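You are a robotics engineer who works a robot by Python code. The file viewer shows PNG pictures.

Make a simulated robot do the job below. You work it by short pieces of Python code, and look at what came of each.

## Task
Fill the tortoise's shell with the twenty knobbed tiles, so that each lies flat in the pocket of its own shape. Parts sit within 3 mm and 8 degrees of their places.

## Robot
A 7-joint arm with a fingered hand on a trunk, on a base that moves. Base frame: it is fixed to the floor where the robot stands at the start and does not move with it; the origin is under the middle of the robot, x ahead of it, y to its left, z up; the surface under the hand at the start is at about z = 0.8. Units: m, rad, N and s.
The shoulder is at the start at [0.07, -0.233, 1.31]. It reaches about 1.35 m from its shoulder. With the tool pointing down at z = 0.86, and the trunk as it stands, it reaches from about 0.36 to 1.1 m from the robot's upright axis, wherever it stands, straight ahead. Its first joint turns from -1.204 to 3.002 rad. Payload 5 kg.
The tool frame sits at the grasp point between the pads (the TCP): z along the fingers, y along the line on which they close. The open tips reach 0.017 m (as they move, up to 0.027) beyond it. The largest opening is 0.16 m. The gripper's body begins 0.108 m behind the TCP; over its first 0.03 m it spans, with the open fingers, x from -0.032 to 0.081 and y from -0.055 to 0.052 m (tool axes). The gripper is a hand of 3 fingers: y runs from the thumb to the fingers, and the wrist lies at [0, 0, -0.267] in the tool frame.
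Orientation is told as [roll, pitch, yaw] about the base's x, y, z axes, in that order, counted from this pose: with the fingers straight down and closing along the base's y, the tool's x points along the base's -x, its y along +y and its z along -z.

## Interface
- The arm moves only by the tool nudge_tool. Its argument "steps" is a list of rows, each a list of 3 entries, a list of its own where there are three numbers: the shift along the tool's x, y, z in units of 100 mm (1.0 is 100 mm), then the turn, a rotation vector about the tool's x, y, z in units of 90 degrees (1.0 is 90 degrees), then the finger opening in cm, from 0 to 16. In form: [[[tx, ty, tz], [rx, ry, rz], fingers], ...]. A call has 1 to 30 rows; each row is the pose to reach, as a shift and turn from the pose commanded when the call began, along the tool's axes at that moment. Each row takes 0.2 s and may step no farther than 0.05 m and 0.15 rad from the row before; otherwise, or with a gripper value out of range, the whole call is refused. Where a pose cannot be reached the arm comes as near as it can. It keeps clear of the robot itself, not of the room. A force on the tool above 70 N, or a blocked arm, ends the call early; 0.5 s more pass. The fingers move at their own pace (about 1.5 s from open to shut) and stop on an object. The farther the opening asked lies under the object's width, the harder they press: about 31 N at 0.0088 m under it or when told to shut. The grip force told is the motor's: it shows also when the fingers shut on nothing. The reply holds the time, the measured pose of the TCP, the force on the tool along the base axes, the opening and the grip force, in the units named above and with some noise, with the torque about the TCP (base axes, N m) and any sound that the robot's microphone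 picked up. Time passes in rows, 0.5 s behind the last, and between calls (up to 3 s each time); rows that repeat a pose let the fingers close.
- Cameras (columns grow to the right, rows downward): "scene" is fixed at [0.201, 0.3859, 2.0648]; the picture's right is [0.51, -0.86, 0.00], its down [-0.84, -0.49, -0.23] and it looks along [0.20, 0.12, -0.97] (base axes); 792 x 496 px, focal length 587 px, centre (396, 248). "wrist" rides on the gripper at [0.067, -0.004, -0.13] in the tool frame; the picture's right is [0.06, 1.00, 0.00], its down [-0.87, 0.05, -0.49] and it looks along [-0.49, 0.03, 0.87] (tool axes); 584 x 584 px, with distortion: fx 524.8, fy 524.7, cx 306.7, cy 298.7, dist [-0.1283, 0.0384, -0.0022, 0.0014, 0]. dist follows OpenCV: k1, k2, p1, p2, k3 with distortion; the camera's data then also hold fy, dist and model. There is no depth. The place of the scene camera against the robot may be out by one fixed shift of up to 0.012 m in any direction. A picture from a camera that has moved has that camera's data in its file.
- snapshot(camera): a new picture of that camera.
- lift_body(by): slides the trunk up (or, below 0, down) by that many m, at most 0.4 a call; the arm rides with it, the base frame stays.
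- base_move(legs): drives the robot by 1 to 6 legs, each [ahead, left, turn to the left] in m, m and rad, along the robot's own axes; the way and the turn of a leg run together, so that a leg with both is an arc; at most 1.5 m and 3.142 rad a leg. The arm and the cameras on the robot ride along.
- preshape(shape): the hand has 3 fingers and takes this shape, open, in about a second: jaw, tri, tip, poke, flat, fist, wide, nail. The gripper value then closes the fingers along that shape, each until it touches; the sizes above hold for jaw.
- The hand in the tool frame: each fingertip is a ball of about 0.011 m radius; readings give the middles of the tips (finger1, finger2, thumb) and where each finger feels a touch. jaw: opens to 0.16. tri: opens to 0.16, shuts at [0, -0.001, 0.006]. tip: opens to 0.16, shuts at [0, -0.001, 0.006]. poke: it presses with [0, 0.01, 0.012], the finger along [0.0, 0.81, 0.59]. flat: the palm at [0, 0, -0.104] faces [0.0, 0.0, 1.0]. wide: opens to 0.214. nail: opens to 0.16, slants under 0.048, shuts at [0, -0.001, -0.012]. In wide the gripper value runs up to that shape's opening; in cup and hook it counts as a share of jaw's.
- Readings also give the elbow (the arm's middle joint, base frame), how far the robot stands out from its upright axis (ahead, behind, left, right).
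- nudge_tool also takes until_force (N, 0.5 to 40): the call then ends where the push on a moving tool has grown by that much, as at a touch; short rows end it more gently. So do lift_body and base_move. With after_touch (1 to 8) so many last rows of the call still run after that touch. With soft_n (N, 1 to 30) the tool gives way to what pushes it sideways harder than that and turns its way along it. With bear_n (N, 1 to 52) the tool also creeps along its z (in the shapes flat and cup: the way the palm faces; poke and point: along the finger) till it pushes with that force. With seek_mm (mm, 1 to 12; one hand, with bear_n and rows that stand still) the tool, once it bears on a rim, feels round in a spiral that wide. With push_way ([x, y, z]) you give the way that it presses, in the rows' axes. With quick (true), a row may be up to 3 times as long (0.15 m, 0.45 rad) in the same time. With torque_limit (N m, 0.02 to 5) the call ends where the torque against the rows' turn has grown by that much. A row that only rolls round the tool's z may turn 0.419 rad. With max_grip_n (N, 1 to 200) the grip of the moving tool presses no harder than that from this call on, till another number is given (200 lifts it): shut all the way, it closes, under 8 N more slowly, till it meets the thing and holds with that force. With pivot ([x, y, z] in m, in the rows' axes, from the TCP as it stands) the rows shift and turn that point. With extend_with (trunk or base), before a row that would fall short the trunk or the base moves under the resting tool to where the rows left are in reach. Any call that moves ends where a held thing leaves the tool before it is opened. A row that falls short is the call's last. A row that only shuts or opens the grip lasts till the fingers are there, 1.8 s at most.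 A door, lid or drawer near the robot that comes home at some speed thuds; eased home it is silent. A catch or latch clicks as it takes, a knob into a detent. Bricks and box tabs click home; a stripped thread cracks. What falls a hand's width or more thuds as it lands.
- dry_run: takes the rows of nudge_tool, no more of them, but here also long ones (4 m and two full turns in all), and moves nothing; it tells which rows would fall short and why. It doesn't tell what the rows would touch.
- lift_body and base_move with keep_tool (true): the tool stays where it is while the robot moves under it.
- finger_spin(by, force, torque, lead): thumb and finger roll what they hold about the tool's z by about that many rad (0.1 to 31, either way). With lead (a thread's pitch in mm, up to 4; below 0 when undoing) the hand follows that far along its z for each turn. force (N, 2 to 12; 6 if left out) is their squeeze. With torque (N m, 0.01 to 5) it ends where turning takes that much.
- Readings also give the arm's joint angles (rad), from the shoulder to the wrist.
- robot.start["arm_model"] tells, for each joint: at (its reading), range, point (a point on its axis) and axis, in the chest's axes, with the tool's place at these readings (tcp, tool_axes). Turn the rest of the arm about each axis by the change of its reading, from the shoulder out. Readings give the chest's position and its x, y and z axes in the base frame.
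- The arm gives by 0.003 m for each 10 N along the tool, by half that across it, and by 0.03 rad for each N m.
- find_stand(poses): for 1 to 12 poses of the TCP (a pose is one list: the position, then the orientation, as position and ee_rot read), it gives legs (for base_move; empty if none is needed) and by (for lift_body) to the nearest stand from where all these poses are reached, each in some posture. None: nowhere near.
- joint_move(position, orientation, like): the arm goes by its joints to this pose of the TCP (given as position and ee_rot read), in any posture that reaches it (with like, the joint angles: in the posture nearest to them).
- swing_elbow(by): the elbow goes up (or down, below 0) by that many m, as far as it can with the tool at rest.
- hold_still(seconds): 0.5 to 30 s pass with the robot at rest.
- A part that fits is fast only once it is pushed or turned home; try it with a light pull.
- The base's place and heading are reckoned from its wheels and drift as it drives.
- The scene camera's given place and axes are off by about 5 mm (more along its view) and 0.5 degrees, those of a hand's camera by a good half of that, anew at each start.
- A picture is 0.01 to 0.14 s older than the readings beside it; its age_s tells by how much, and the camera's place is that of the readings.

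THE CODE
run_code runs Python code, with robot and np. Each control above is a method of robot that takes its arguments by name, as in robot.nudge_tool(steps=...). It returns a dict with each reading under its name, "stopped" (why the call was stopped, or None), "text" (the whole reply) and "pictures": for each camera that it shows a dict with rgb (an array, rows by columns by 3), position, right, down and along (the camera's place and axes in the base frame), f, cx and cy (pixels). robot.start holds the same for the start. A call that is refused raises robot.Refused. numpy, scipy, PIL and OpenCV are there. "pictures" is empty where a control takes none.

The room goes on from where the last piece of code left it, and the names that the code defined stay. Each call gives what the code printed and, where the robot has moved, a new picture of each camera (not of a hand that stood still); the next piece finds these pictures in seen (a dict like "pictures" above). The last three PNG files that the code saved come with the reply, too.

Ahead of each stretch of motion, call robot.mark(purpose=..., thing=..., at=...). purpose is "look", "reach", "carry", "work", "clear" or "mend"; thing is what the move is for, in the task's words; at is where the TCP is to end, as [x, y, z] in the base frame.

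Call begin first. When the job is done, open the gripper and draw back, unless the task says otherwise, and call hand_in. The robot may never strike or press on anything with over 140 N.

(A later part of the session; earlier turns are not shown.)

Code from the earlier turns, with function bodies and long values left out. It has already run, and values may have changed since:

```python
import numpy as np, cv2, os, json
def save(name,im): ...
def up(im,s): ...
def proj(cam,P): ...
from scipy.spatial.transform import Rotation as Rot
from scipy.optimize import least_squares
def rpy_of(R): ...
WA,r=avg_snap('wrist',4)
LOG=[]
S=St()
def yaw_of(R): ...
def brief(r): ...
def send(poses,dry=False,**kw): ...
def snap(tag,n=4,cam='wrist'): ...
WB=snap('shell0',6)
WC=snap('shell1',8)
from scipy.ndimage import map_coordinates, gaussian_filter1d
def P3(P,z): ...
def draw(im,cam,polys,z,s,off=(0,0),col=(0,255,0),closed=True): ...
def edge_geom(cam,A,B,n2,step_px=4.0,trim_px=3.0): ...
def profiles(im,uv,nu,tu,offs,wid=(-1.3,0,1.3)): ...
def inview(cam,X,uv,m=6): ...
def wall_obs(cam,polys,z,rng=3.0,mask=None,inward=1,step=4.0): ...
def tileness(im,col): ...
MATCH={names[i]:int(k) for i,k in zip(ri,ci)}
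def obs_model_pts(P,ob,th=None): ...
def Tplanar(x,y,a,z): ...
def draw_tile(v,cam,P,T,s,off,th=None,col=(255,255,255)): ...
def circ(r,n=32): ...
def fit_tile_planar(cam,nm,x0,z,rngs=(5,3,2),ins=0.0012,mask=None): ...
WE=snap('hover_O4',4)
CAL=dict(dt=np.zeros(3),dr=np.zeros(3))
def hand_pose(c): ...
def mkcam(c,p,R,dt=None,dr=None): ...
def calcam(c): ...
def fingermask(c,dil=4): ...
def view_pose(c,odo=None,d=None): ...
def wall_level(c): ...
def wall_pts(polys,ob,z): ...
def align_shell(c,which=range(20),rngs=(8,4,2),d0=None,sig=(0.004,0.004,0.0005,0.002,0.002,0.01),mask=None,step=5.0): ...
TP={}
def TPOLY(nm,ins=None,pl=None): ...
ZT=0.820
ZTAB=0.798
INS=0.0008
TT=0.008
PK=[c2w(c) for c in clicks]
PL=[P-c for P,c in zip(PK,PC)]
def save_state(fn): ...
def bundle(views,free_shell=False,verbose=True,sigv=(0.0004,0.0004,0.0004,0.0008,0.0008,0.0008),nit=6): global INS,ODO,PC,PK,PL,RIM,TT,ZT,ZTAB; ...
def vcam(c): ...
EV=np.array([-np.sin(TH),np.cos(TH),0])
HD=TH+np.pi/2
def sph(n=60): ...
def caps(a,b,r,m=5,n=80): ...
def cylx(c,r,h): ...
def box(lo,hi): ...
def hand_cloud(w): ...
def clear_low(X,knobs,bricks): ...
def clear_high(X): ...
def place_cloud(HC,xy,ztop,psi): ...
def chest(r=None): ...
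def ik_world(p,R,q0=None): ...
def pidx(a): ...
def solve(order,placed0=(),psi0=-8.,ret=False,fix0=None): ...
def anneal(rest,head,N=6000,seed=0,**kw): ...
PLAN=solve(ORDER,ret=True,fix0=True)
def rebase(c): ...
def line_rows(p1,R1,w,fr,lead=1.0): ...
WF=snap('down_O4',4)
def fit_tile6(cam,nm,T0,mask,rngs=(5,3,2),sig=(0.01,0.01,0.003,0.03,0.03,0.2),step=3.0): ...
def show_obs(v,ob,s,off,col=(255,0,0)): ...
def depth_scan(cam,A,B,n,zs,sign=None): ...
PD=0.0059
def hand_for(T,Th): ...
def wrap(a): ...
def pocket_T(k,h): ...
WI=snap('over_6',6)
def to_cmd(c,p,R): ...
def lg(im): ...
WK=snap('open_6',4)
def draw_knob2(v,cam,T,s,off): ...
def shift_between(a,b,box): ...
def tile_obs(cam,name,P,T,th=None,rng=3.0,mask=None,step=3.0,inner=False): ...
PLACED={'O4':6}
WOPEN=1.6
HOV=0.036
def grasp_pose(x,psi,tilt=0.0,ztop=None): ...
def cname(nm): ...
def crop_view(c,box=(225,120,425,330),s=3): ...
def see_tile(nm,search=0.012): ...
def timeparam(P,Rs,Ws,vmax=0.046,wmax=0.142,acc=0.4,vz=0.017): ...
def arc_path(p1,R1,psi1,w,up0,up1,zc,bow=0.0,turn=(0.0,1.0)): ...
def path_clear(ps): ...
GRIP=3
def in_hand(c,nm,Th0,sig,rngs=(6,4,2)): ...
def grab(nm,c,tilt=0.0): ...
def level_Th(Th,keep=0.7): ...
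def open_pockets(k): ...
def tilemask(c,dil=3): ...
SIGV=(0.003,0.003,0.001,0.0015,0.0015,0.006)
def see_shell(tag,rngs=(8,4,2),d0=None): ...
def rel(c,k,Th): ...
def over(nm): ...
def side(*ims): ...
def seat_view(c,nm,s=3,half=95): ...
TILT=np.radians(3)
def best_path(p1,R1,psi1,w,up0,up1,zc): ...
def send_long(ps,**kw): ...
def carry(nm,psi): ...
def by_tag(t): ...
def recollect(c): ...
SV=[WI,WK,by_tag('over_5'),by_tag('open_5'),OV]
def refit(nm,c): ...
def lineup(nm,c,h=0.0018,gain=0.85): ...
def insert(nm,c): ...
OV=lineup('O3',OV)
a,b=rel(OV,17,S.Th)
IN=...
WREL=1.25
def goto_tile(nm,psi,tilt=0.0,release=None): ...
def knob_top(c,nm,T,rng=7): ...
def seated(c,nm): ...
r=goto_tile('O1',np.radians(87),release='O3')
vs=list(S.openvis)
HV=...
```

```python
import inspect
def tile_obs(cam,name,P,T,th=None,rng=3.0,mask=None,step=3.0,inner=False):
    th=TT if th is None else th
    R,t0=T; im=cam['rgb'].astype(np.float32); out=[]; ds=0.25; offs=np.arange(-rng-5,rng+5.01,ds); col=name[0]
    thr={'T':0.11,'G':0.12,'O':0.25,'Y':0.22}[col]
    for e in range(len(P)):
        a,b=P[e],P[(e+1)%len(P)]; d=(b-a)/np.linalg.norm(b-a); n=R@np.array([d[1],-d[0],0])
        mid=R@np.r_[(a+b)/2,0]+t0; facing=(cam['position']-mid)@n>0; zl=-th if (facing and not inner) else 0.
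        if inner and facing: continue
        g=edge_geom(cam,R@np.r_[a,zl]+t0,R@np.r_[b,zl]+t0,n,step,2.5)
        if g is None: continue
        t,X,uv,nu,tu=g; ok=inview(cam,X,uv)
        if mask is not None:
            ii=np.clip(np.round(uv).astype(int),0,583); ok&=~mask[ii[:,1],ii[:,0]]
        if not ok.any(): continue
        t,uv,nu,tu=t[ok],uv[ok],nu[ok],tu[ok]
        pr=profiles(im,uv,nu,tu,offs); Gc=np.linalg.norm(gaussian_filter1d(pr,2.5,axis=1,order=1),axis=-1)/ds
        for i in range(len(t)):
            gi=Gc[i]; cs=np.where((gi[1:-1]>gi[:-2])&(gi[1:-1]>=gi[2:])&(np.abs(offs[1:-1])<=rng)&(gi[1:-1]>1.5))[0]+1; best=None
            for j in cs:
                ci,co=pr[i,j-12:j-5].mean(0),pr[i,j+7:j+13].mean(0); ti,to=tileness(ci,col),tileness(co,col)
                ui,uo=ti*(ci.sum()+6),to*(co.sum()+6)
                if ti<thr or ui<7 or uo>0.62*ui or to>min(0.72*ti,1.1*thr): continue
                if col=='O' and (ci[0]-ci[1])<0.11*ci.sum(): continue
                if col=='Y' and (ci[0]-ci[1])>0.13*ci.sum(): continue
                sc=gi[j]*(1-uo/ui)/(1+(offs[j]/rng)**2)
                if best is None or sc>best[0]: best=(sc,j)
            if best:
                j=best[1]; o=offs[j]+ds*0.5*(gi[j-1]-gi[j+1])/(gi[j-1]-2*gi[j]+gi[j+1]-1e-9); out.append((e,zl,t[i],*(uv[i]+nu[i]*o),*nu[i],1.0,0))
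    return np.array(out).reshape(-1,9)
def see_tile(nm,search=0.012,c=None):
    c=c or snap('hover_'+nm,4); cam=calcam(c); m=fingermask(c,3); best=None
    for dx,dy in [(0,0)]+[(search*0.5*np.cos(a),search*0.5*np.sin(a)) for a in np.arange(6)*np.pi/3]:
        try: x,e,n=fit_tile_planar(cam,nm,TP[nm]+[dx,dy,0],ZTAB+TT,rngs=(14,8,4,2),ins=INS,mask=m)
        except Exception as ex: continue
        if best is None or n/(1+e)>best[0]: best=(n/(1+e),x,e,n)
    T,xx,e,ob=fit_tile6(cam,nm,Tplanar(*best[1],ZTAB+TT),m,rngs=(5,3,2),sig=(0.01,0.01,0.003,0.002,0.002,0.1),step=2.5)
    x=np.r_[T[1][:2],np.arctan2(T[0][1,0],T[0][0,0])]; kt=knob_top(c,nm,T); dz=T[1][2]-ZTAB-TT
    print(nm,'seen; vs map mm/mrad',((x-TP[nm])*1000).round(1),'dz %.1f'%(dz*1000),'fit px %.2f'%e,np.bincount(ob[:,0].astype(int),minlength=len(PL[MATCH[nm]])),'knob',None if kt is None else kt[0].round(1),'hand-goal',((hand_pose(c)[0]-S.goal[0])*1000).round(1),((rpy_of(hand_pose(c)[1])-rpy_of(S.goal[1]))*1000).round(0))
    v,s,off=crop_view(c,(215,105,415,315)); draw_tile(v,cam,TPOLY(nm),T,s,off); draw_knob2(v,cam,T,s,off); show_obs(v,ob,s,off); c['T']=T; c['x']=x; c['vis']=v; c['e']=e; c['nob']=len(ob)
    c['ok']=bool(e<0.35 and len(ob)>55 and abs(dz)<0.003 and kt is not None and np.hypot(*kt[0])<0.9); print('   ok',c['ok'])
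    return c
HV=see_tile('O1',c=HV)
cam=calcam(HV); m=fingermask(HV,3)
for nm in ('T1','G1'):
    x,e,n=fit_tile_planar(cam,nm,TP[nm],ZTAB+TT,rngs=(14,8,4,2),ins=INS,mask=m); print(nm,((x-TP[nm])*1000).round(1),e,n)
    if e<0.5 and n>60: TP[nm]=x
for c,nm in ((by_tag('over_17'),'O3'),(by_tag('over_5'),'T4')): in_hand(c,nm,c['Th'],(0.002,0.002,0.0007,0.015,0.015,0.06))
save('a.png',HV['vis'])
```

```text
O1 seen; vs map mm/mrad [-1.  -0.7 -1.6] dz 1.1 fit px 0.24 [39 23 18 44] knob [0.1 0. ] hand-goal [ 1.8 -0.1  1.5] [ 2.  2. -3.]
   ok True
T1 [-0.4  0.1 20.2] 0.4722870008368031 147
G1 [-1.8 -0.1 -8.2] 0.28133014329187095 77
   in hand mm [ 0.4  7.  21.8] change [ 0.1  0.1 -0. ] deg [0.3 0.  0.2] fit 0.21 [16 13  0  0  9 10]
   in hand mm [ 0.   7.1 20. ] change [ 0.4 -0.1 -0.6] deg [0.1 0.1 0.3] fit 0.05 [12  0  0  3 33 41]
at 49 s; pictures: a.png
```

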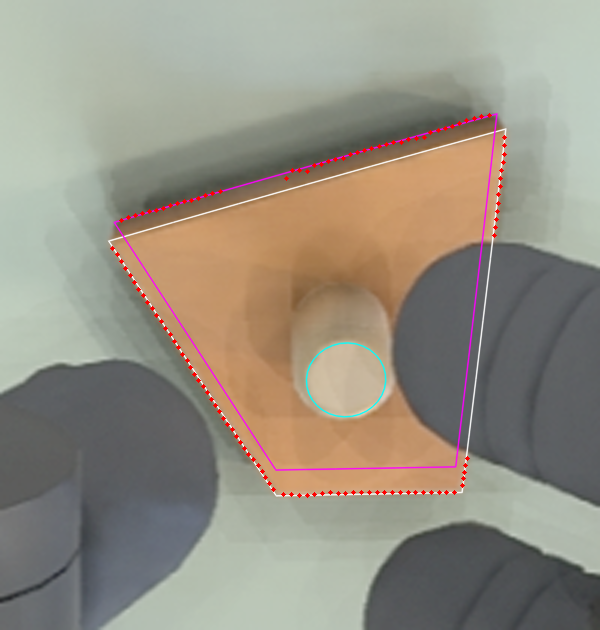

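```python
def rebase2(c):
    p,R=hand_pose(c); S.pc=0.6*p+0.4*np.array(c['r']['position']); S.Rc=R
def grab(nm,c,tilt=0.0):
    rebase(c); T=c['T']; ztop=0.6*T[1][2]+0.4*(ZTAB+TT)
    pg,Rg=grasp_pose(c['x'],wrap(yaw_of(S.Rc)-HD),tilt,ztop)
    robot.mark(purpose='reach',thing=cname(nm),at=[float(a) for a in pg])
    ps=line_rows(pg,Rg,WOPEN,[0.18,0.5,0.78,0.94,1.0],2.5); r=send(ps+[(pg,Rg,0.0)],max_grip_n=GRIP); brief(r); print('  ',r['fingertips'],r.get('touch'))
    g=snap('grip_'+nm,4); S.held=nm; Tt=Tplanar(*c['x'],T[1][2])
    Th0=(Rg.T@Tt[0],Rg.T@(Tt[1]-pg)+[0,0.001,0]); S.Th=in_hand(g,nm,Th0,(0.003,0.003,0.0007,0.01,0.01,0.1),(10,6,3,2)); S.Th0=(S.Th[0].copy(),S.Th[1].copy()); rebase2(g); return g
def over(nm):
    k=MATCH[nm]; c=see_shell('over_%d'%k); t=S.Th[1].copy(); t[2]=S.Th0[1][2]
    S.Th=in_hand(c,nm,(S.Th[0],t),(0.002,0.002,0.0005,0.012,0.012,0.06),(8,5,3,2)); a,b=rel(c,k,S.Th); print('   tile vs pocket mm',a.round(1),'deg',b.round(1)); c['rel']=(a,b)
    draw(c['vis'],vcam(c),PK,ZT,3,(225,130)); v=lg(c['rgb']); draw(v,vcam(c),PK,ZT,1)
    for o in c['wob']: cv2.circle(v,tuple(np.round(o[3:5]).astype(int)),1,(255,0,0),-1)
    c['vis2']=v
    # how well the visible tile edges pin the outline
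    c['ok']=bool(c['e']<0.35 and (c['n']>=4).sum()>=2 and c['n'].sum()>=35 and c['es']<0.3 and len(c['wob'])>50 and np.abs(c['d'][:3]).max()<0.005); return c
def lineup(nm,c,h=0.0018):
    k=MATCH[nm]; rebase(c); p1,R1=to_cmd(c,*hand_for(pocket_T(k,h),S.Th)); dl=(p1-S.pc)[:2]; L=np.linalg.norm(dl); p1[:2]=S.pc[:2]+dl*max(0.7,1-0.0007/L); p1[2]=min(p1[2],S.pc[2]-0.0005); print('   correction mm',((p1-S.pc)*1000).round(1))
    r=send(line_rows(p1,R1,0.0,[0.55,1.0],1.4)); print('   F',r['wrist_force'],r['stopped']); return over(nm)
def put(nm,OV):
    """from over the pocket down into it; returns the last view, or None if a check fails"""
    if not OV['ok']: print('CHECK the view'); return None
    a,b=OV['rel']
    if np.hypot(*a[:2])>1.1 or abs(b[2])>2.0:
        OV=lineup(nm,OV); VS.append(OV['vis']); S.OV=OV; a,b=OV['rel']
        if not OV['ok'] or np.hypot(*a[:2])>1.6 or abs(b[2])>2.0: print('CHECK the line-up'); return None
    IN=insert(nm,OV); VS.append(IN['vis']); S.IN=IN; S.dlast=IN['d']
    if IN['rel'][2]>1.3: print('NOT DOWN'); return None
    return IN
def show():
    rows=[side(*[cv2.resize(v,None,fx=0.75,fy=0.75,interpolation=cv2.INTER_AREA) for v in VS[i:i+3]]) for i in range(0,len(VS),3)]; W=max(r_.shape[1] for r_ in rows)
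    save('a.png',np.vstack([np.pad(r_,((0,0),(0,W-r_.shape[1]),(0,0))) for r_ in rows]))
PLAND={p_[0]:p_ for p_ in PLAN}
def tilt_of(nm): return TILT if nm=='T1' else 0.0
def finish(nm,nxt):
    global HV
    if nxt is None: return
    r=goto_tile(nxt,np.radians(PLAND[nxt][2]),tilt_of(nxt),release=nm); VS.append(S.openvis[0])
    if r: HV=see_tile(nxt); VS.append(HV['vis'])
def cycle(nm,nxt):
    global VS
    VS=[]
    try:
        assert HV['tag']=='hover_'+nm and HV['ok']
        G=grab(nm,HV,tilt_of(nm)); VS.append(G['vis']); t=S.r.get('touch') or []
        if G['e']>0.45 or abs(S.Th[1][0])>0.003 or sum(x is not None for x in t)<2: print('CHECK the grip'); return
        carry(nm,np.radians(PLAND[nm][3])); S.OV=over(nm); VS.extend([S.OV['vis'],S.OV['vis2']])
        if put(nm,S.OV) is None: return
        finish(nm,nxt)
    finally:
        if VS: show()
cycle('O1',None)
```

```text
t 51.8 pos [0.9828 0.3752 0.8291] (u 0.7091 v 0.7771) rot [0.0, 0.004, 2.619] F [0.2, -0.4, 1.0] w 0.0 gf 2.9 stop None
   q [1.756, 1.152, -2.143, 1.292, -1.199, 0.171, -1.386] elbow u,v,z [0.67 0.37 1.34] chest z 1.3122 cmd-meas mm [-1.2 -0.4  0.1]
   [[0.0143, 0.0072, 0.0061], [-0.0147, 0.0079, 0.0059], [0.0002, -0.009, 0.0039]] [[0.0056, 0.0064, 0.0046], [-0.0055, 0.0084, 0.0051], [0.0009, 0.0015, 0.005]]
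   in hand mm [-0.5  7.6 20.4] change [-0.5  2.6 -0.5] deg [0.1 0.1 0.1] fit 0.18 [ 9  0 12 52]
   path rows 13 bow 0 (0, 1) wall clearance 66
t 55.0 pos [0.6819 0.4406 0.8531] (u 0.4109 v 0.7002) rot [0.002, -0.007, 1.545] F [0.7, 0.6, -0.3] w 0.0 gf 3.0 stop None
   q [1.712, 1.138, -1.979, 1.937, -1.283, -0.051, 0.318] elbow u,v,z [0.67 0.38 1.34] chest z 1.3157 cmd-meas mm [ 1.8  0.  -1.2]
   [[0.0143, 0.0072, 0.0061], [-0.0147, 0.0079, 0.0059], [0.0002, -0.009, 0.0039]] [[0.0059, 0.0073, 0.0057], [-0.0054, 0.0081, 0.0043], [0.0009, 0.0009, 0.0062]] psi 25
   shell fit [ 1.  -0.4 -0.8  2.2 -0.9 -0. ] n 422 px 0.09 wl 48.5
   in hand mm [-0.1  7.4 18.9] change [ 0.4 -0.2 -1.4] deg [0.1 0.1 0.1] fit 0.07 [10  0 14 55]
   tile vs pocket mm [-1.  -0.8 12.3] deg [ 0.2 -0.1  0.3]
   correction mm [ 0.7  0.5 -4.6]
   F [-0.3, -0.4, -0.4] None
   shell fit [-0.3 -1.  -0.4  1.5 -0.3 -0.7] n 422 px 0.08 wl 49.5
   in hand mm [-0.2  7.4 19. ] change [-0.   0.  -1.3] deg [0.1 0.1 0. ] fit 0.07 [ 9  0 14 29]
   tile vs pocket mm [-0.2 -0.3  8.1] deg [ 0.  -0.1 -0.2]
   last move mm [ 0.2  0.3 -8.5]
t 57.0 pos [0.6825 0.441  0.8408] (u 0.4113 v 0.7008) rot [0.01, -0.002, 1.536] F [0.7, 0.5, 0.8] w 0.0 gf 3.4 stop None
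   q [1.693, 1.133, -1.979, 1.922, -1.271, -0.049, 0.316] elbow u,v,z [0.66 0.38 1.33] chest z 1.3157 cmd-meas mm [ 1.3  0.9 -1.1]
   [[0.0146, 0.0061, 0.0061], [-0.0147, 0.0079, 0.0059], [0.0002, -0.009, 0.0039]] [[0.0059, 0.0062, 0.0039], [-0.0064, 0.0086, 0.0047], [0.0011, -0.0043, 0.0111]]
   shell fit [ -1.1  -0.   -1.4   0.2 -28.3  -1.2] n 247 px 0.17 wl 48.5
   tile vs pocket mm [-2.  -1.5  0.5] deg [-0.4 -1.2 -0.3] pressed extra 0.4
at 57 s; pictures: scene, wrist, a.png
```

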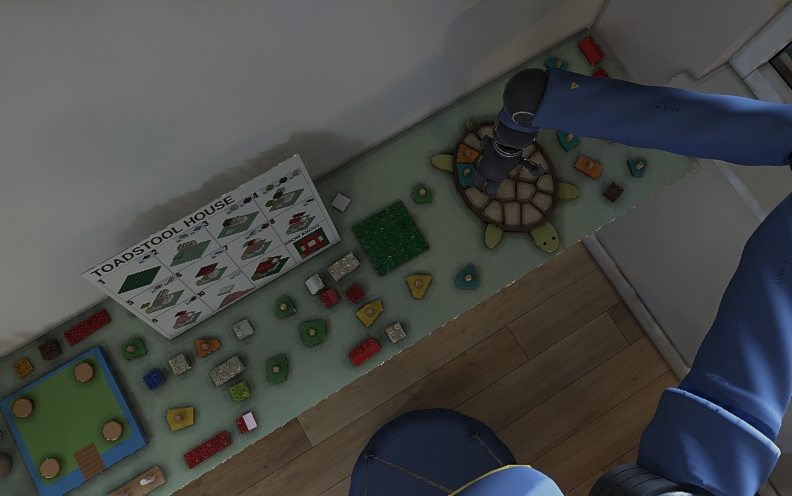

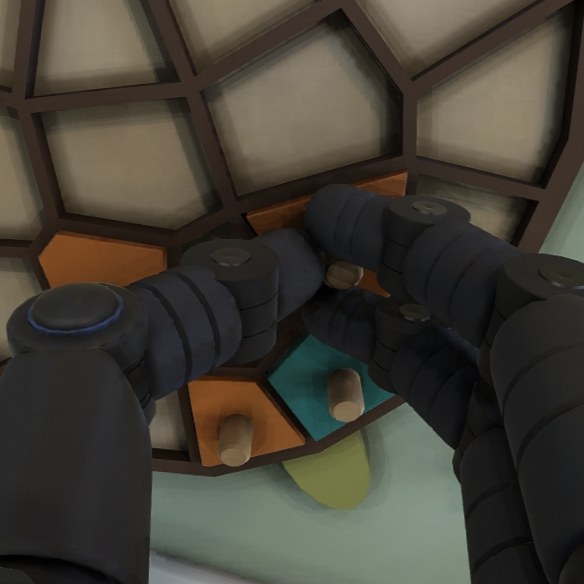

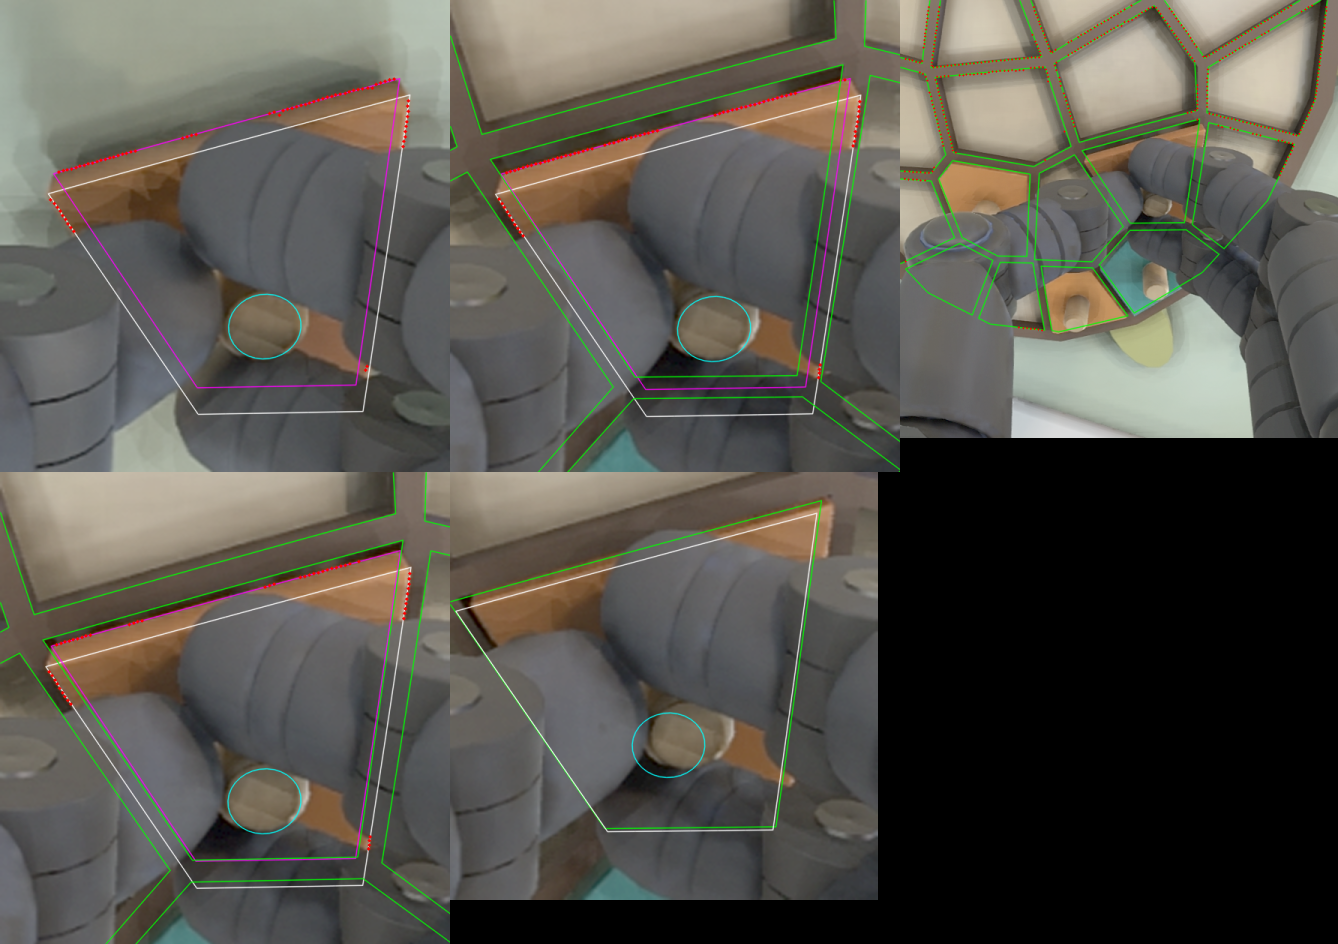

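```python
def robust_shell(c,d0=None):
    m=fingermask(c)|tilemask(c); best=None; p,R=hand_pose(c); dr=np.r_[0.5*(np.array(c['r']['position'])-p),0,0,0]
    starts=[dr]+([d0] if d0 is not None else [])+[dr+np.r_[0.002*np.cos(a),0.002*np.sin(a),0,0,0,0] for a in np.arange(4)*np.pi/2]; got=[]
    for i,s0 in enumerate(starts):
        try: d,ob,e=align_shell(c,which=c['empty'],rngs=(7,4,2),d0=s0,sig=SIGV,mask=m)
        except Exception as ex: continue
        if len(ob)==0: continue
        rr=((proj(mkcam(c,*view_pose(c,d=d)),wall_pts(PK,ob,ZT))-ob[:,3:5])*ob[:,5:7]).sum(1); sc=(abs(rr)<0.5).sum()-0.5*((d/np.array(SIGV))**2).sum(); got.append(d)
        if best is None or sc>best[0]: best=(sc,d,ob,e)
        if i>=1 and e<0.16 and sum(np.abs(g[:3]-best[1][:3]).max()<0.0003 for g in got)>=2: break
    _,c['d'],c['wob'],c['es']=best; print('   shell fit',(c['d']*1000).round(1),'n',len(c['wob']),'px %.2f'%c['es'],'wl',c['wl'])
def see_shell(tag,rngs=None,d0=None):
    c=snap(tag,5); c['wl']=wall_level(c); c['empty']=[j for j in range(20) if j not in PLACED.values()]; c['tob']={}; robust_shell(c,d0); return c
def fit_tile6(cam,nm,T0,mask,rngs=(5,3,2),sig=(0.01,0.01,0.003,0.03,0.03,0.2),step=3.0,bias=0.5):
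    P=TPOLY(nm); sig=np.r_[sig,bias]; x=np.zeros(7)
    def mk(x): return (Rot.from_rotvec(x[3:6]).as_matrix()@T0[0],T0[1]+x[:3])
    for rg in rngs:
        ob=tile_obs(cam,nm,P,mk(x),rng=rg,mask=mask,step=step); M=obs_model_pts(P,ob)
        def rs(x):
            T=mk(x); return np.r_[((proj(cam,M@T[0].T+T[1])-ob[:,3:5])*ob[:,5:7]).sum(1)+x[6],x/sig*1.5]
        n=len(ob)
        def loss(z):
            rho=np.empty((3,len(z))); t=1+z; rho[0]=2*(t**.5-1); rho[1]=t**-.5; rho[2]=-.5*t**-1.5
            rho[0,n:]=z[n:]; rho[1,n:]=1; rho[2,n:]=0; return rho
        s=least_squares(rs,x,loss=loss,f_scale=0.5,x_scale=sig); x=s.x
    return mk(x),x[:6],np.median(abs(s.fun[:-7])),ob
c=S.IN; robust_shell(c,S.OV['d']); 
t=S.Th[1].copy(); t[2]=S.Th0[1][2]; S.Th=in_hand(S.OV,'O1',(S.Th[0],t),(0.002,0.002,0.0005,0.012,0.012,0.06),(8,5,3,2)); print(rel(S.OV,15,S.Th),rel(c,15,S.Th)); S.dlast=c['d']
save('a.png',side(*seat_view(c,'O1')))
```

```text
shell fit [ 0.7  0.7 -1.2  3.9 -0.7  1.1] n 453 px 0.09 wl 48.5
   in hand mm [-0.6  7.5 20.2] change [-0.5  0.1 -0.2] deg [ 0.1  0.1 -0. ] fit 0.08 [ 9  0 13 31]
(array([-0.24349823,  0.24198177,  6.90613993]), array([-0.06863231, -0.17665966, -0.17458176])) (array([-0.69393662, -0.23681096, -0.18484703]), array([-0.32550928,  0.26893543, -0.16435033]))
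at 57 s; pictures: a.png
```

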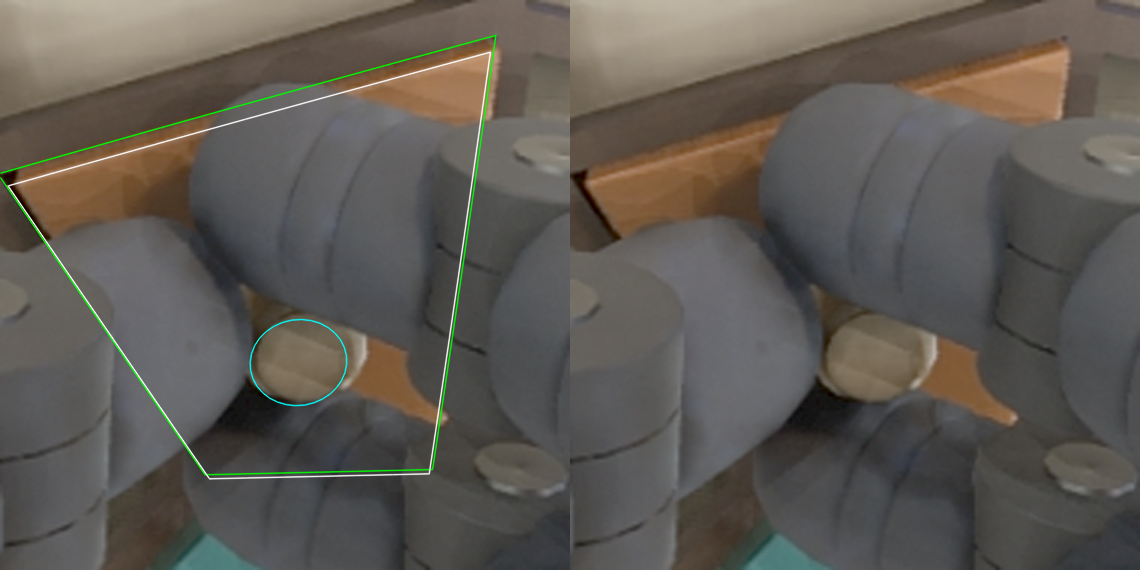

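```python
VS=[]; finish('O1','G5'); show()
```

```text
path rows 18 bow 0 (0, 1) wall clearance 125
   released: F [-1.3, 0.1, 6.1] w 0.0135 [[0.0147, 0.0163, 0.0059], [-0.0154, 0.0168, 0.0062], [0.0001, -0.0163, 0.0039]] [[0.0159, 0.016, 0.0181], [-0.0139, 0.0151, 0.0181], [0.0026, -0.0185, 0.0176]]
   shell fit [-0.2 -0.9  0.  -0.8 -1.1 -0.3] n 421 px 0.08 wl 47.5
   seat O1 knob top off mm (array([-0.5, -0.6]), 52, 0.26) far edges px [1.7, 0.6, -2.9]
t 62.4 pos [0.0922 0.6103 0.8627] (u -0.1921 v 0.5866) rot [0.002, 0.005, 1.575] F [0.1, 0.5, 0.6] w 0.0162 gf 0.1 stop None
   q [1.684, 0.094, -1.895, 2.037, -1.241, -0.035, 1.428] elbow u,v,z [0.19 0.68 1.37] chest z 1.3127 cmd-meas mm [-0.1  0.7  1.9]
   stands out v 0.775
G5 seen; vs map mm/mrad [2.1 1.5 9.3] dz -2.1 fit px 0.44 [20 22 15  8 22] knob [0.2 0.3] hand-goal [-0.6 -0.2 -2.2] [ 0.  7. -5.]
   ok False
at 62 s; pictures: scene, wrist, a.png
```

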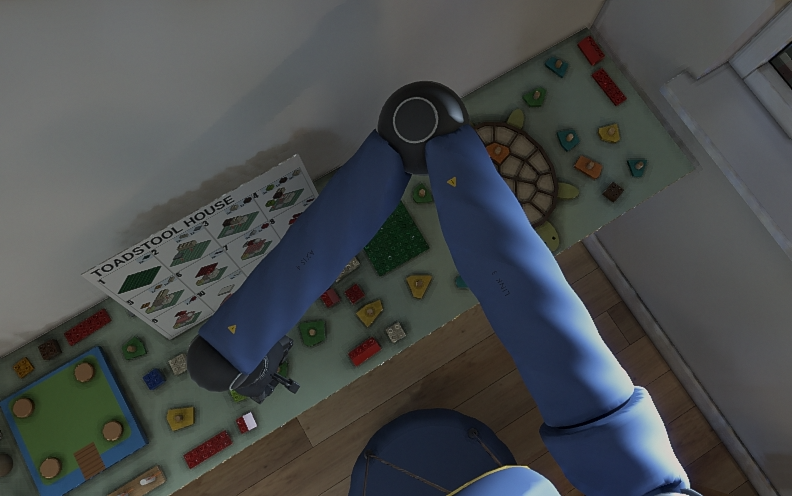

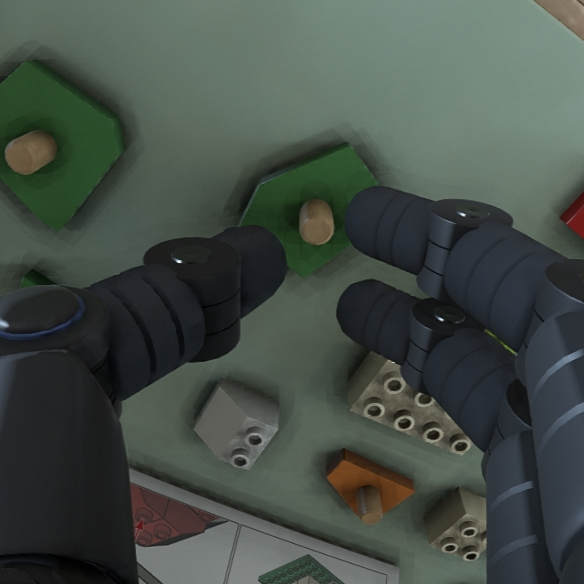

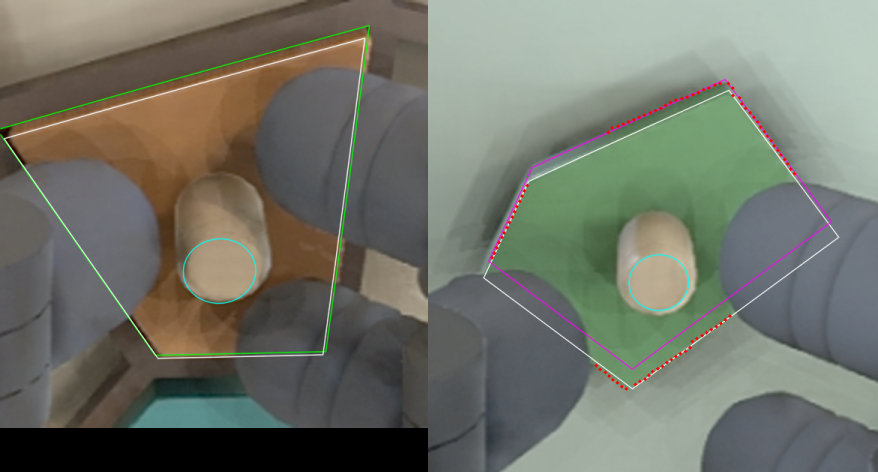

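```python
def fit_tile6(cam,nm,T0,mask,rngs=(5,3,2),sig=(0.01,0.01,0.003,0.03,0.03,0.2),step=3.0,bias=0.5):
    P=TPOLY(nm); sig=np.r_[sig,bias]; x=np.zeros(7)
    def mk(x): return (Rot.from_rotvec(x[3:6]).as_matrix()@T0[0],T0[1]+x[:3])
    def solve_(ob,x):
        M=obs_model_pts(P,ob); n=len(ob)
        def rs(x):
            T=mk(x); return np.r_[((proj(cam,M@T[0].T+T[1])-ob[:,3:5])*ob[:,5:7]).sum(1)+x[6],x/sig*1.5]
        def loss(z):
            rho=np.empty((3,len(z))); t=1+z; rho[0]=2*(t**.5-1); rho[1]=t**-.5; rho[2]=-.5*t**-1.5
            rho[0,n:]=z[n:]; rho[1,n:]=1; rho[2,n:]=0; return rho
        return least_squares(rs,x,loss=loss,f_scale=0.5,x_scale=sig)
    for rg in rngs[:-1]:
        ob=tile_obs(cam,nm,P,mk(x),rng=rg,mask=mask,step=step); s=solve_(ob,x); x=s.x
    ob=tile_obs(cam,nm,P,mk(x),rng=4,mask=mask,step=step); s=solve_(ob,x)
    for e in np.unique(ob[ob[:,1]<0,0]):     # a glaring side face: the found edge may be the top one
        o2=ob.copy(); o2[o2[:,0]==e,1]=0; s2=solve_(o2,s.x)
        if s2.cost<0.6*s.cost-0.5: ob,s=o2,s2; print('   (edge %d taken as top edge)'%e)
    keep=abs(s.fun[:-7])<1.5; ob=ob[keep]; s=solve_(ob,s.x); x=s.x
    return mk(x),x[:6],np.median(abs(s.fun[:-7])),ob
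HV=see_tile('G5',c=HV); save('a.png',HV['vis'])
cam=calcam(HV); m=fingermask(HV,3)
for nm in ('O5','G4'):
    x,e,n=fit_tile_planar(cam,nm,TP[nm]+[0.002,0.001,0],ZTAB+TT,rngs=(14,8,4,2),ins=INS,mask=m); print(nm,((x-TP[nm])*1000).round(1),e,n)
```

```text
G5 seen; vs map mm/mrad [ 1.9  1.7 13.5] dz -3.1 fit px 0.34 [20 21 16  0 22] knob [0.4 0.6] hand-goal [-0.6 -0.2 -2.2] [ 0.  7. -5.]
   ok False
O5 [  3.1  -0.9 -11.3] 0.12922057620730382 61
G4 [1.5 0.2 7.2] 0.2624236751670542 119
at 62 s; pictures: a.png
```

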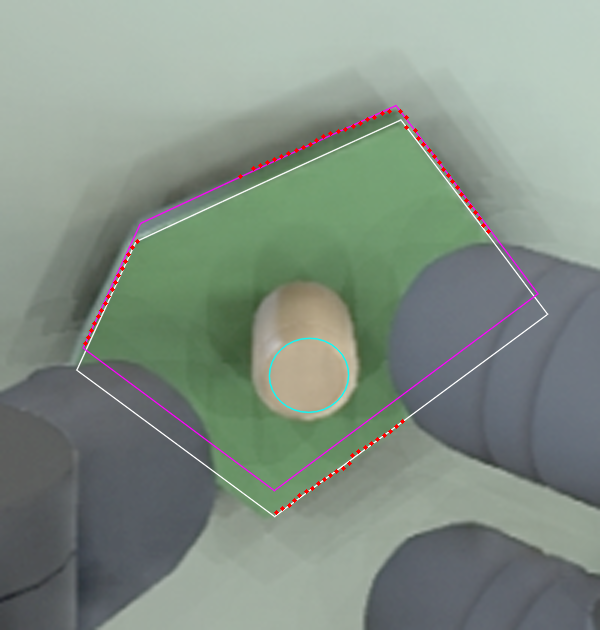

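```python
def fit_tile6(cam,nm,T0,mask,rngs=(5,3,2),sig=(0.01,0.01,0.003,0.03,0.03,0.2),step=3.0,bias=0.5):
    P=TPOLY(nm); sig=np.r_[sig,bias]; x=np.zeros(7)
    def mk(x): return (Rot.from_rotvec(x[3:6]).as_matrix()@T0[0],T0[1]+x[:3])
    def solve_(ob,x):
        M=obs_model_pts(P,ob); n=len(ob)
        def rs(x):
            T=mk(x); return np.r_[((proj(cam,M@T[0].T+T[1])-ob[:,3:5])*ob[:,5:7]).sum(1)+x[6],x/sig*1.5]
        def loss(z):
            rho=np.empty((3,len(z))); t=1+z; rho[0]=2*(t**.5-1); rho[1]=t**-.5; rho[2]=-.5*t**-1.5
            rho[0,n:]=z[n:]; rho[1,n:]=1; rho[2,n:]=0; return rho
        return least_squares(rs,x,loss=loss,f_scale=0.5,x_scale=sig)
    for rg in rngs[:-1]:
        ob=tile_obs(cam,nm,P,mk(x),rng=rg,mask=mask,step=step); s=solve_(ob,x); x=s.x
    ob=tile_obs(cam,nm,P,mk(x),rng=4,mask=mask,step=step); s=solve_(ob,x); es=np.unique(ob[:,0]); opts=[]
    for e in es:     # glare: the found edge may be the top one, or lie inside the outline
        me=ob[:,0]==e
        if ob[me,1][0]<0: o2=ob.copy(); o2[me,1]=0; s2=solve_(o2,s.x); opts.append((s2.cost+1,o2,s2,'edge %d taken as top edge'%e))
        if (np.bincount(ob[~me,0].astype(int),minlength=1)>=5).sum()>=3:
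            s2=solve_(ob[~me],s.x); T=mk(s2.x); rr=((proj(cam,obs_model_pts(P,ob[me])@T[0].T+T[1])-ob[me,3:5])*ob[me,5:7]).sum(1)
            if np.median(rr)>1.0: opts.append((s2.cost+1.5+0.05*me.sum(),ob[~me],s2,'edge %d left out'%e))
    if opts:
        b=min(opts,key=lambda o:o[0])
        if b[0]<0.65*s.cost: ob,s=b[1],b[2]; print('   (%s)'%b[3])
    keep=abs(s.fun[:-7])<1.5; ob=ob[keep]; s=solve_(ob,s.x); x=s.x
    return mk(x),x[:6],np.median(abs(s.fun[:-7])),ob
def see_tile(nm,search=0.012,c=None):
    c=c or snap('hover_'+nm,4); cam=calcam(c); m=fingermask(c,3); best=None; z0=ZTAB+TT+0.0004
    for dx,dy in [(0,0)]+[(search*0.5*np.cos(a),search*0.5*np.sin(a)) for a in np.arange(6)*np.pi/3]:
        try: x,e,n=fit_tile_planar(cam,nm,TP[nm]+[dx,dy,0],z0,rngs=(14,8,4,2),ins=INS,mask=m)
        except Exception as ex: continue
        if best is None or n/(1+e)>best[0]: best=(n/(1+e),x,e,n)
    T,xx,e,ob=fit_tile6(cam,nm,Tplanar(*best[1],z0),m,rngs=(5,3,2),sig=(0.01,0.01,0.0012,0.002,0.002,0.1),step=2.5,bias=0.2)
    x=np.r_[T[1][:2],np.arctan2(T[0][1,0],T[0][0,0])]; kt=knob_top(c,nm,T); dz=T[1][2]-ZTAB-TT
    print(nm,'seen; vs map mm/mrad',((x-TP[nm])*1000).round(1),'dz %.1f'%(dz*1000),'fit px %.2f'%e,np.bincount(ob[:,0].astype(int),minlength=len(PL[MATCH[nm]])),'knob',None if kt is None else kt[0].round(1),'hand-goal',((hand_pose(c)[0]-S.goal[0])*1000).round(1),((rpy_of(hand_pose(c)[1])-rpy_of(S.goal[1]))*1000).round(0))
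    v,s,off=crop_view(c,(215,105,415,315)); draw_tile(v,cam,TPOLY(nm),T,s,off); draw_knob2(v,cam,T,s,off); show_obs(v,ob,s,off); c['T']=T; c['x']=x; c['vis']=v; c['e']=e; c['nob']=len(ob)
    c['ok']=bool(e<0.35 and len(ob)>50 and abs(dz)<0.0025 and kt is not None and np.hypot(*kt[0])<0.9); print('   ok',c['ok'])
    return c
HV=see_tile('G5',c=HV)
if HV['ok']:
    for nm in ('O5','G4','G3','G6','Y4'): TP[nm]=TP[nm]+[0.002,0.0005,0]
    cycle('G5','Y2')
else: save('a.png',HV['vis'])
```

```text
(edge 4 left out)
G5 seen; vs map mm/mrad [ 2.   1.4 35.4] dz 0.7 fit px 0.50 [19 22 16  8  0] knob [ 0.5 -0.8] hand-goal [-0.6 -0.2 -2.2] [ 0.  7. -5.]
   ok False
at 62 s; pictures: a.png
```

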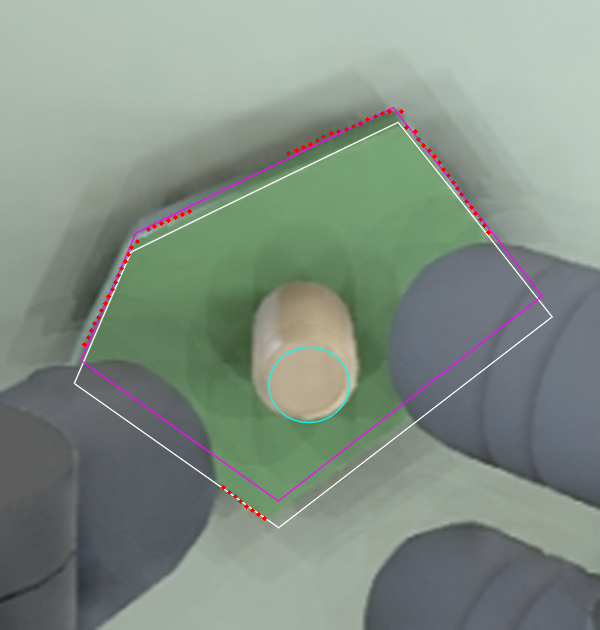

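```python
save('a.png',up(lg(HV['rgb'][125:290,225:390]),7))
for (u,v) in [(262,176),(258,180),(268,175),(247,203),(250,205),(330,151),(300,200)]: print((u,v),HV['rgb'][v,u])
print(HV['rgb'][168:186,268].tolist()); print(HV['rgb'][200,240:256].tolist())
```

```text
(262, 176) [36 43 37]
(258, 180) [33 39 34]
(268, 175) [46 56 54]
(247, 203) [18 24 20]
(250, 205) [44 67 49]
(330, 151) [29 48 28]
(300, 200) [28 50 25]
[[46, 51, 43], [42, 47, 39], [39, 43, 36], [37, 41, 34], [36, 40, 34], [30, 35, 30], [33, 41, 36], [46, 56, 54], [48, 60, 58], [46, 59, 58], [46, 60, 58], [48, 66, 59], [67, 90, 76], [48, 75, 53], [41, 71, 42], [42, 74, 41], [42, 74, 40], [42, 74, 39]]
[[34, 40, 33], [31, 37, 31], [29, 33, 28], [25, 28, 23], [22, 26, 21], [20, 24, 19], [20, 24, 19], [17, 22, 17], [17, 24, 19], [30, 41, 35], [57, 73, 66], [60, 80, 69], [49, 72, 56], [40, 65, 42], [37, 63, 36], [37, 64, 35]]
at 62 s; pictures: a.png
```

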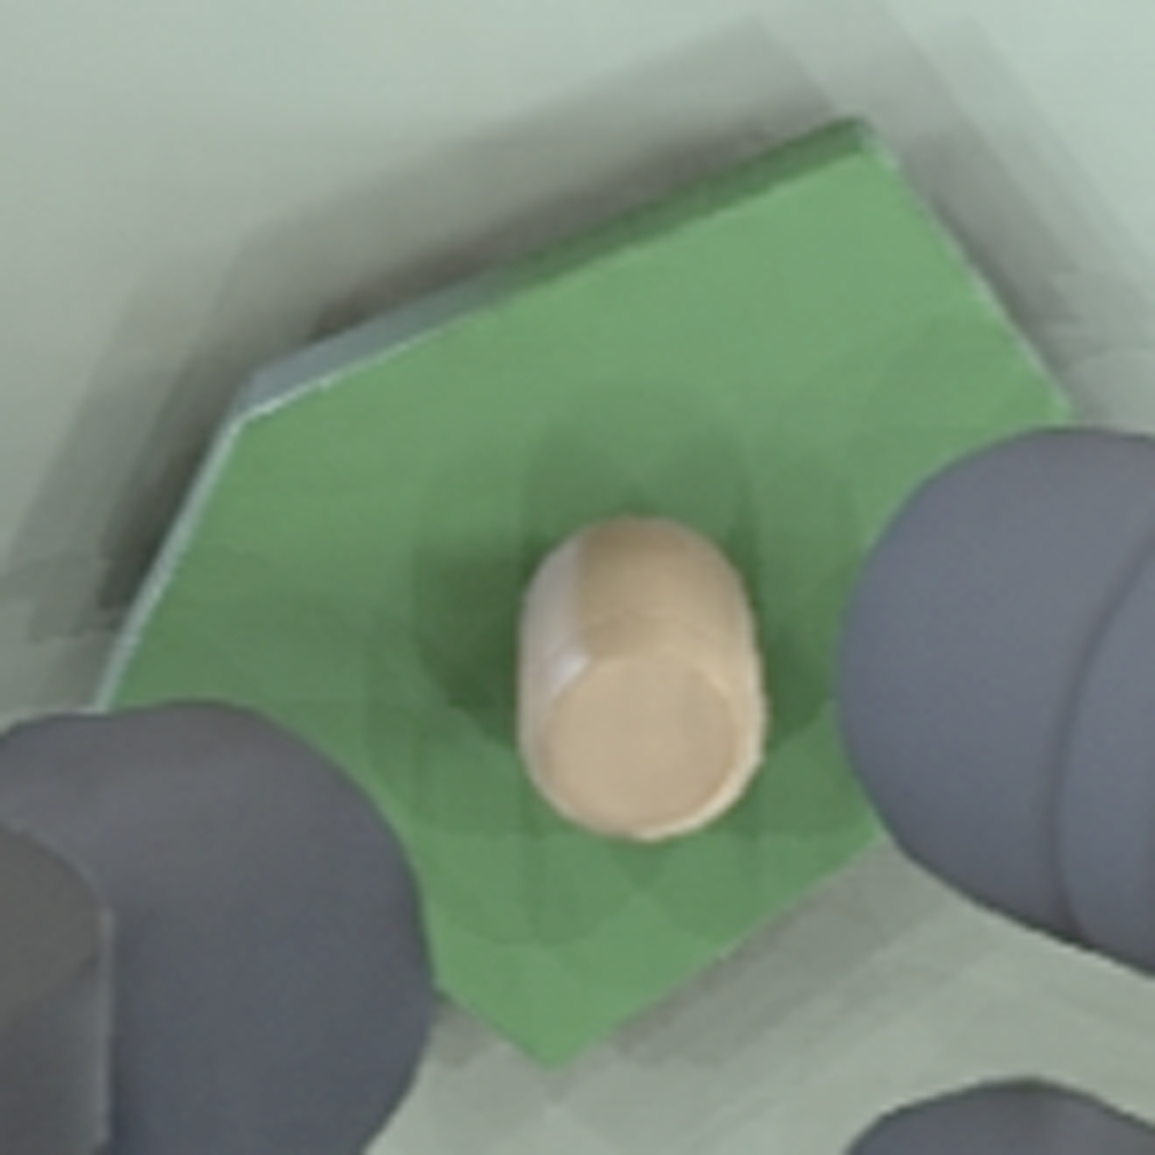

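```python
KPROF=[(0.0063,0.0),(0.0063,0.0145),(0.0060,0.016),(0.0054,0.0172),(0.0046,0.018)]
def model_samples(cam,nm,T,mask,step,knob,bottom=True):
    P=TPOLY(nm); R,t0=T; out=[]
    for e in range(len(P)):
        a,b=P[e],P[(e+1)%len(P)]; d=(b-a)/np.linalg.norm(b-a); nl=np.array([d[1],-d[0],0]); n=R@nl
        mid=R@np.r_[(a+b)/2,0]+t0; facing=(cam['position']-mid)@n>0
        sep=0
        if facing:
            g=edge_geom(cam,R@np.r_[a,0]+t0,R@np.r_[b,0]+t0,n,50,1.0)
            if g is not None: sep=abs((proj(cam,g[1][0]-R[:,2]*TT)-g[2][0])@g[3][0])
        for zl,sil in ([(0.,1)] if not facing else ([(-TT,1)] if bottom else [])+([(0.,0)] if sep>3.5 else [])):
            g=edge_geom(cam,R@np.r_[a,zl]+t0,R@np.r_[b,zl]+t0,n,step,2.5)
            if g is None: continue
            t,X,uv,nu,tu=g
            for i in range(len(t)): out.append((e,sil,*((a+(b-a)*t[i])-(0 if sil else 0.0001*nl[:2])),zl,*uv[i],*nu[i]))
    if knob:
        L=np.concatenate([P3(circ(r_,60),z) for r_,z in KPROF]); uv=proj(cam,L@R.T+t0); h=cv2.convexHull(uv.astype(np.float32),returnPoints=False)[:,0]
        tu=uv[np.roll(h,-1)]-uv[np.roll(h,1)]; tu/=np.linalg.norm(tu,axis=1)[:,None]; nu=np.c_[tu[:,1],-tu[:,0]]; nu*=np.sign(((uv[h]-uv.mean(0))*nu).sum(1))[:,None]
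        for i,j in enumerate(h[::2]):
            if L[j,2]>0.01: out.append((-1,2,*L[j],*uv[j],*nu[2*i]))
    o=np.array(out); ii=np.clip(np.round(o[:,5:7]).astype(int),0,583); return o[~mask[ii[:,1],ii[:,0]]&(o[:,5:7].min(1)>8)&(o[:,5:7].max(1)<575)]
def fit_edges(cam,nm,T0,Tinit,mask,sig,knob=False,rng=7,bias=0.4,step=2.5,bottom=True):
    """T0: prior mean; Tinit: where to start"""
    im=cam['rgb'].astype(np.float32); col=name_col=nm[0]; thr={'T':0.11,'G':0.12,'O':0.25,'Y':0.22}[col]; sig=np.r_[sig,bias]
    def mk(x): return (Rot.from_rotvec(x[3:6]).as_matrix()@T0[0],T0[1]+x[:3])
    x0=np.r_[Tinit[1]-T0[1],Rot.from_matrix(Tinit[0]@T0[0].T).as_rotvec(),0]; ds=0.25; offs=np.arange(-rng-4,rng+4.01,ds)
    for rep in range(2):
        o=model_samples(cam,nm,mk(x0),mask,step,knob,bottom); L=o[:,2:5]; uv=o[:,5:7]; nu=o[:,7:9]; n=len(o)
        pr=profiles(im,uv,nu,np.c_[-nu[:,1],nu[:,0]],offs); G=np.linalg.norm(gaussian_filter1d(pr,2.2,axis=1,order=1),axis=-1)/ds/(gaussian_filter1d(pr.mean(-1),6,axis=1)+15)
        PO=np.full((n,8),99.); PW=np.zeros((n,8))
        for i in range(n):
            g=G[i]; cs=np.where((g[1:-1]>g[:-2])&(g[1:-1]>=g[2:])&(abs(offs[1:-1])<=rng)&(g[1:-1]>0.035))[0]+1; cs=cs[np.argsort(-g[cs])][:8]
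            for k_,j in enumerate(cs):
                PO[i,k_]=offs[j]+ds*0.5*(g[j-1]-g[j+1])/(g[j-1]-2*g[j]+g[j+1]-1e-9); w=min(1,g[j]/0.25)**0.7
                ti,to=tileness(pr[i,j-12:j-5].mean(0),col),tileness(pr[i,j+7:j+13].mean(0),col)
                if o[i,1]==1: w*=(1.5 if (ti>thr and to<min(.72*ti,1.1*thr)) else 1.0)*(0.25 if to>1.3*thr else 1)
                elif o[i,1]==0: w*=0.7*(1 if ti>thr else 0.2)
                else: w*=1.2 if to>thr else 0.5
                PW[i,k_]=w
        def f(x): T=mk(x); return ((proj(cam,L@T[0].T+T[1])-uv)*nu).sum(1)+x[6]*(o[:,1]==1)
        f0=f(x0); J=np.stack([(f(x0+np.eye(7)[k]*1e-5)-f0)/1e-5 for k in range(7)],1); best=None; sg=0.6
        sts=[np.zeros(7)] if rep else [np.r_[a,b,0,0,0,c,0] for a in (-.0012,-.0006,0,.0006,.0012) for b in (-.0012,-.0006,0,.0006,.0012) for c in (-.035,0,.035)]
        for dx in sts:
            for s_ in (1.0,0.8,0.6,0.6,0.6):
                r_=PO-(f0+J@dx)[:,None]; w=PW*np.exp(-r_**2/(2*s_**2)); j=w.argmax(1); w=w[np.arange(n),j]; y=PO[np.arange(n),j]-f0; y[w==0]=0
                A=J.T@(J*w[:,None])/s_**2+np.diag(1/sig**2)*4; dx=np.linalg.solve(A,J.T@(w*y)/s_**2-4*x0/sig**2)
            sc=w.sum()-2*(((x0+dx)/sig)**2).sum()
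            if best is None or sc>best[0]: best=(sc,dx,w,y-J@dx,A,y)
        x0=x0+best[1]
    sc,dx,w,rr,A,y=best; good=(w>0.15)&(abs(rr)<1.0); ob=np.c_[o[:,0],o[:,4],o[:,1],uv+nu*(y+f0)[:,None],nu][good]
    return mk(x0),x0[:6],float(np.median(abs(rr[good]))),ob,dict(frac=good[o[:,1]==1].mean(),sd=np.sqrt(np.diag(np.linalg.inv(A)))*2,score=sc)
def see_tile(nm,search=0.012,c=None):
    c=c or snap('hover_'+nm,4); cam=calcam(c); m=fingermask(c,3); best=None; z0=ZTAB+TT+0.0004
    for dx,dy in [(0,0)]+[(search*0.5*np.cos(a),search*0.5*np.sin(a)) for a in np.arange(6)*np.pi/3]:
        try: x,e,n=fit_tile_planar(cam,nm,TP[nm]+[dx,dy,0],z0,rngs=(14,8,4,2),ins=INS,mask=m)
        except Exception as ex: continue
        if best is None or n/(1+e)>best[0]: best=(n/(1+e),x,e,n)
    T0=Tplanar(*best[1],z0); T,xx,e,ob,inf=fit_edges(cam,nm,T0,T0,m,(0.01,0.01,0.0015,0.002,0.002,0.1),knob=True,bias=0.25)
    x=np.r_[T[1][:2],np.arctan2(T[0][1,0],T[0][0,0])]; dz=T[1][2]-ZTAB-TT; kt=knob_top(c,nm,T)
    print(nm,'seen; vs map mm/mrad',((x-TP[nm])*1000).round(1),'dz %.1f'%(dz*1000),'fit px %.2f frac %.2f'%(e,inf['frac']),np.bincount(ob[ob[:,2]==1,0].astype(int),minlength=len(PL[MATCH[nm]])),'knob',None if kt is None else kt[0].round(1),'hand-goal',((hand_pose(c)[0]-S.goal[0])*1000).round(1))
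    v,s,off=crop_view(c,(215,105,415,315)); draw_tile(v,cam,TPOLY(nm),T,s,off); draw_knob2(v,cam,T,s,off); show_obs(v,ob,s,off); c['T']=T; c['x']=x; c['vis']=v; c['e']=e
    c['ok']=bool(e<0.35 and inf['frac']>0.7 and abs(dz)<0.0025 and kt is not None and np.hypot(*kt[0])<0.9); print('   ok',c['ok'])
    return c
def in_hand(c,nm,Th0,sig,rngs=(6,4,2)):
    tc=mkcam(c,np.zeros(3),np.eye(3)); m=fingermask(c,3); cands=[Th0]
    try: cands.append(fit_tile6(tc,nm,Th0,m,rngs=rngs,sig=sig,step=2)[0])
    except Exception as ex: pass
    Th,xx,e,ob,inf=max([fit_edges(tc,nm,Th0,Ti,m,sig,step=2) for Ti in cands],key=lambda a:a[4]['score']); n=np.bincount(ob[ob[:,2]==1,0].astype(int),minlength=len(PL[MATCH[nm]]))
    print('   in hand mm',(Th[1]*1000).round(1),'change',(xx[:3]*1000).round(1),'deg',np.degrees(xx[3:]).round(1),'fit %.2f frac %.2f'%(e,inf['frac']),n,'sd',(inf['sd'][:2]*1000).round(2),np.degrees(inf['sd'][5]).round(1))
    v,s,off=crop_view(c,(225,130,425,340)); draw_tile(v,tc,TPOLY(nm),Th,s,off); draw_knob2(v,tc,Th,s,off); show_obs(v,ob,s,off); c['vis']=v; c['Th']=Th; c['e']=e if inf['frac']>0.55 else 1.0; c['n']=n
    return Th
VS=[]
for nm in ('T4','O1'): VS.append(see_tile(nm,c=by_tag('hover_'+nm))['vis'])
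HV=see_tile('G5',c=HV); VS.append(HV['vis'])
for t_,nm in (('over_17','O3'),('over_5','T4'),('over_15','O1')):
    c=by_tag(t_); in_hand(c,nm,c['Th'],(0.002,0.002,0.0005,0.012,0.012,0.06),(8,5,3,2)); VS.append(c['vis'])
show()
```

```text
T4 seen; vs map mm/mrad [1.  0.1 2. ] dz 0.2 fit px 0.16 frac 0.99 [19 19 19 10 21 27] knob [-0.  -0.1] hand-goal [452.5  36.   -0.9]
   ok True
O1 seen; vs map mm/mrad [-1.  -0.6 -0.9] dz 0.8 fit px 0.18 frac 0.99 [39 23 18 50] knob [0.1 0. ] hand-goal [ 892.3 -235.7    1.5]
   ok True
G5 seen; vs map mm/mrad [  2.5   0.7 -12.3] dz 0.4 fit px 0.15 frac 0.97 [18 36 17  7 23] knob [-0. -0.] hand-goal [-0.6 -0.2 -2.2]
   ok True
   in hand mm [ 0.3  7.  21.7] change [-0.1 -0.  -0.1] deg [ 0.3 -0.  -0.1] fit 0.13 frac 0.79 [16 47  0  0 14 12] sd [0.16 0.09] 0.3
   in hand mm [-0.2  7.2 20.2] change [-0.2  0.1  0.1] deg [ 0.2  0.8 -0.1] fit 0.13 frac 0.88 [12  0  0  4 33 41] sd [0.16 0.09] 0.3
   in hand mm [-0.7  7.5 20.2] change [-0.  0. -0.] deg [ 0.2  0.7 -0. ] fit 0.14 frac 0.81 [11  0 14 75] sd [0.18 0.09] 0.2
at 62 s; pictures: a.png
```

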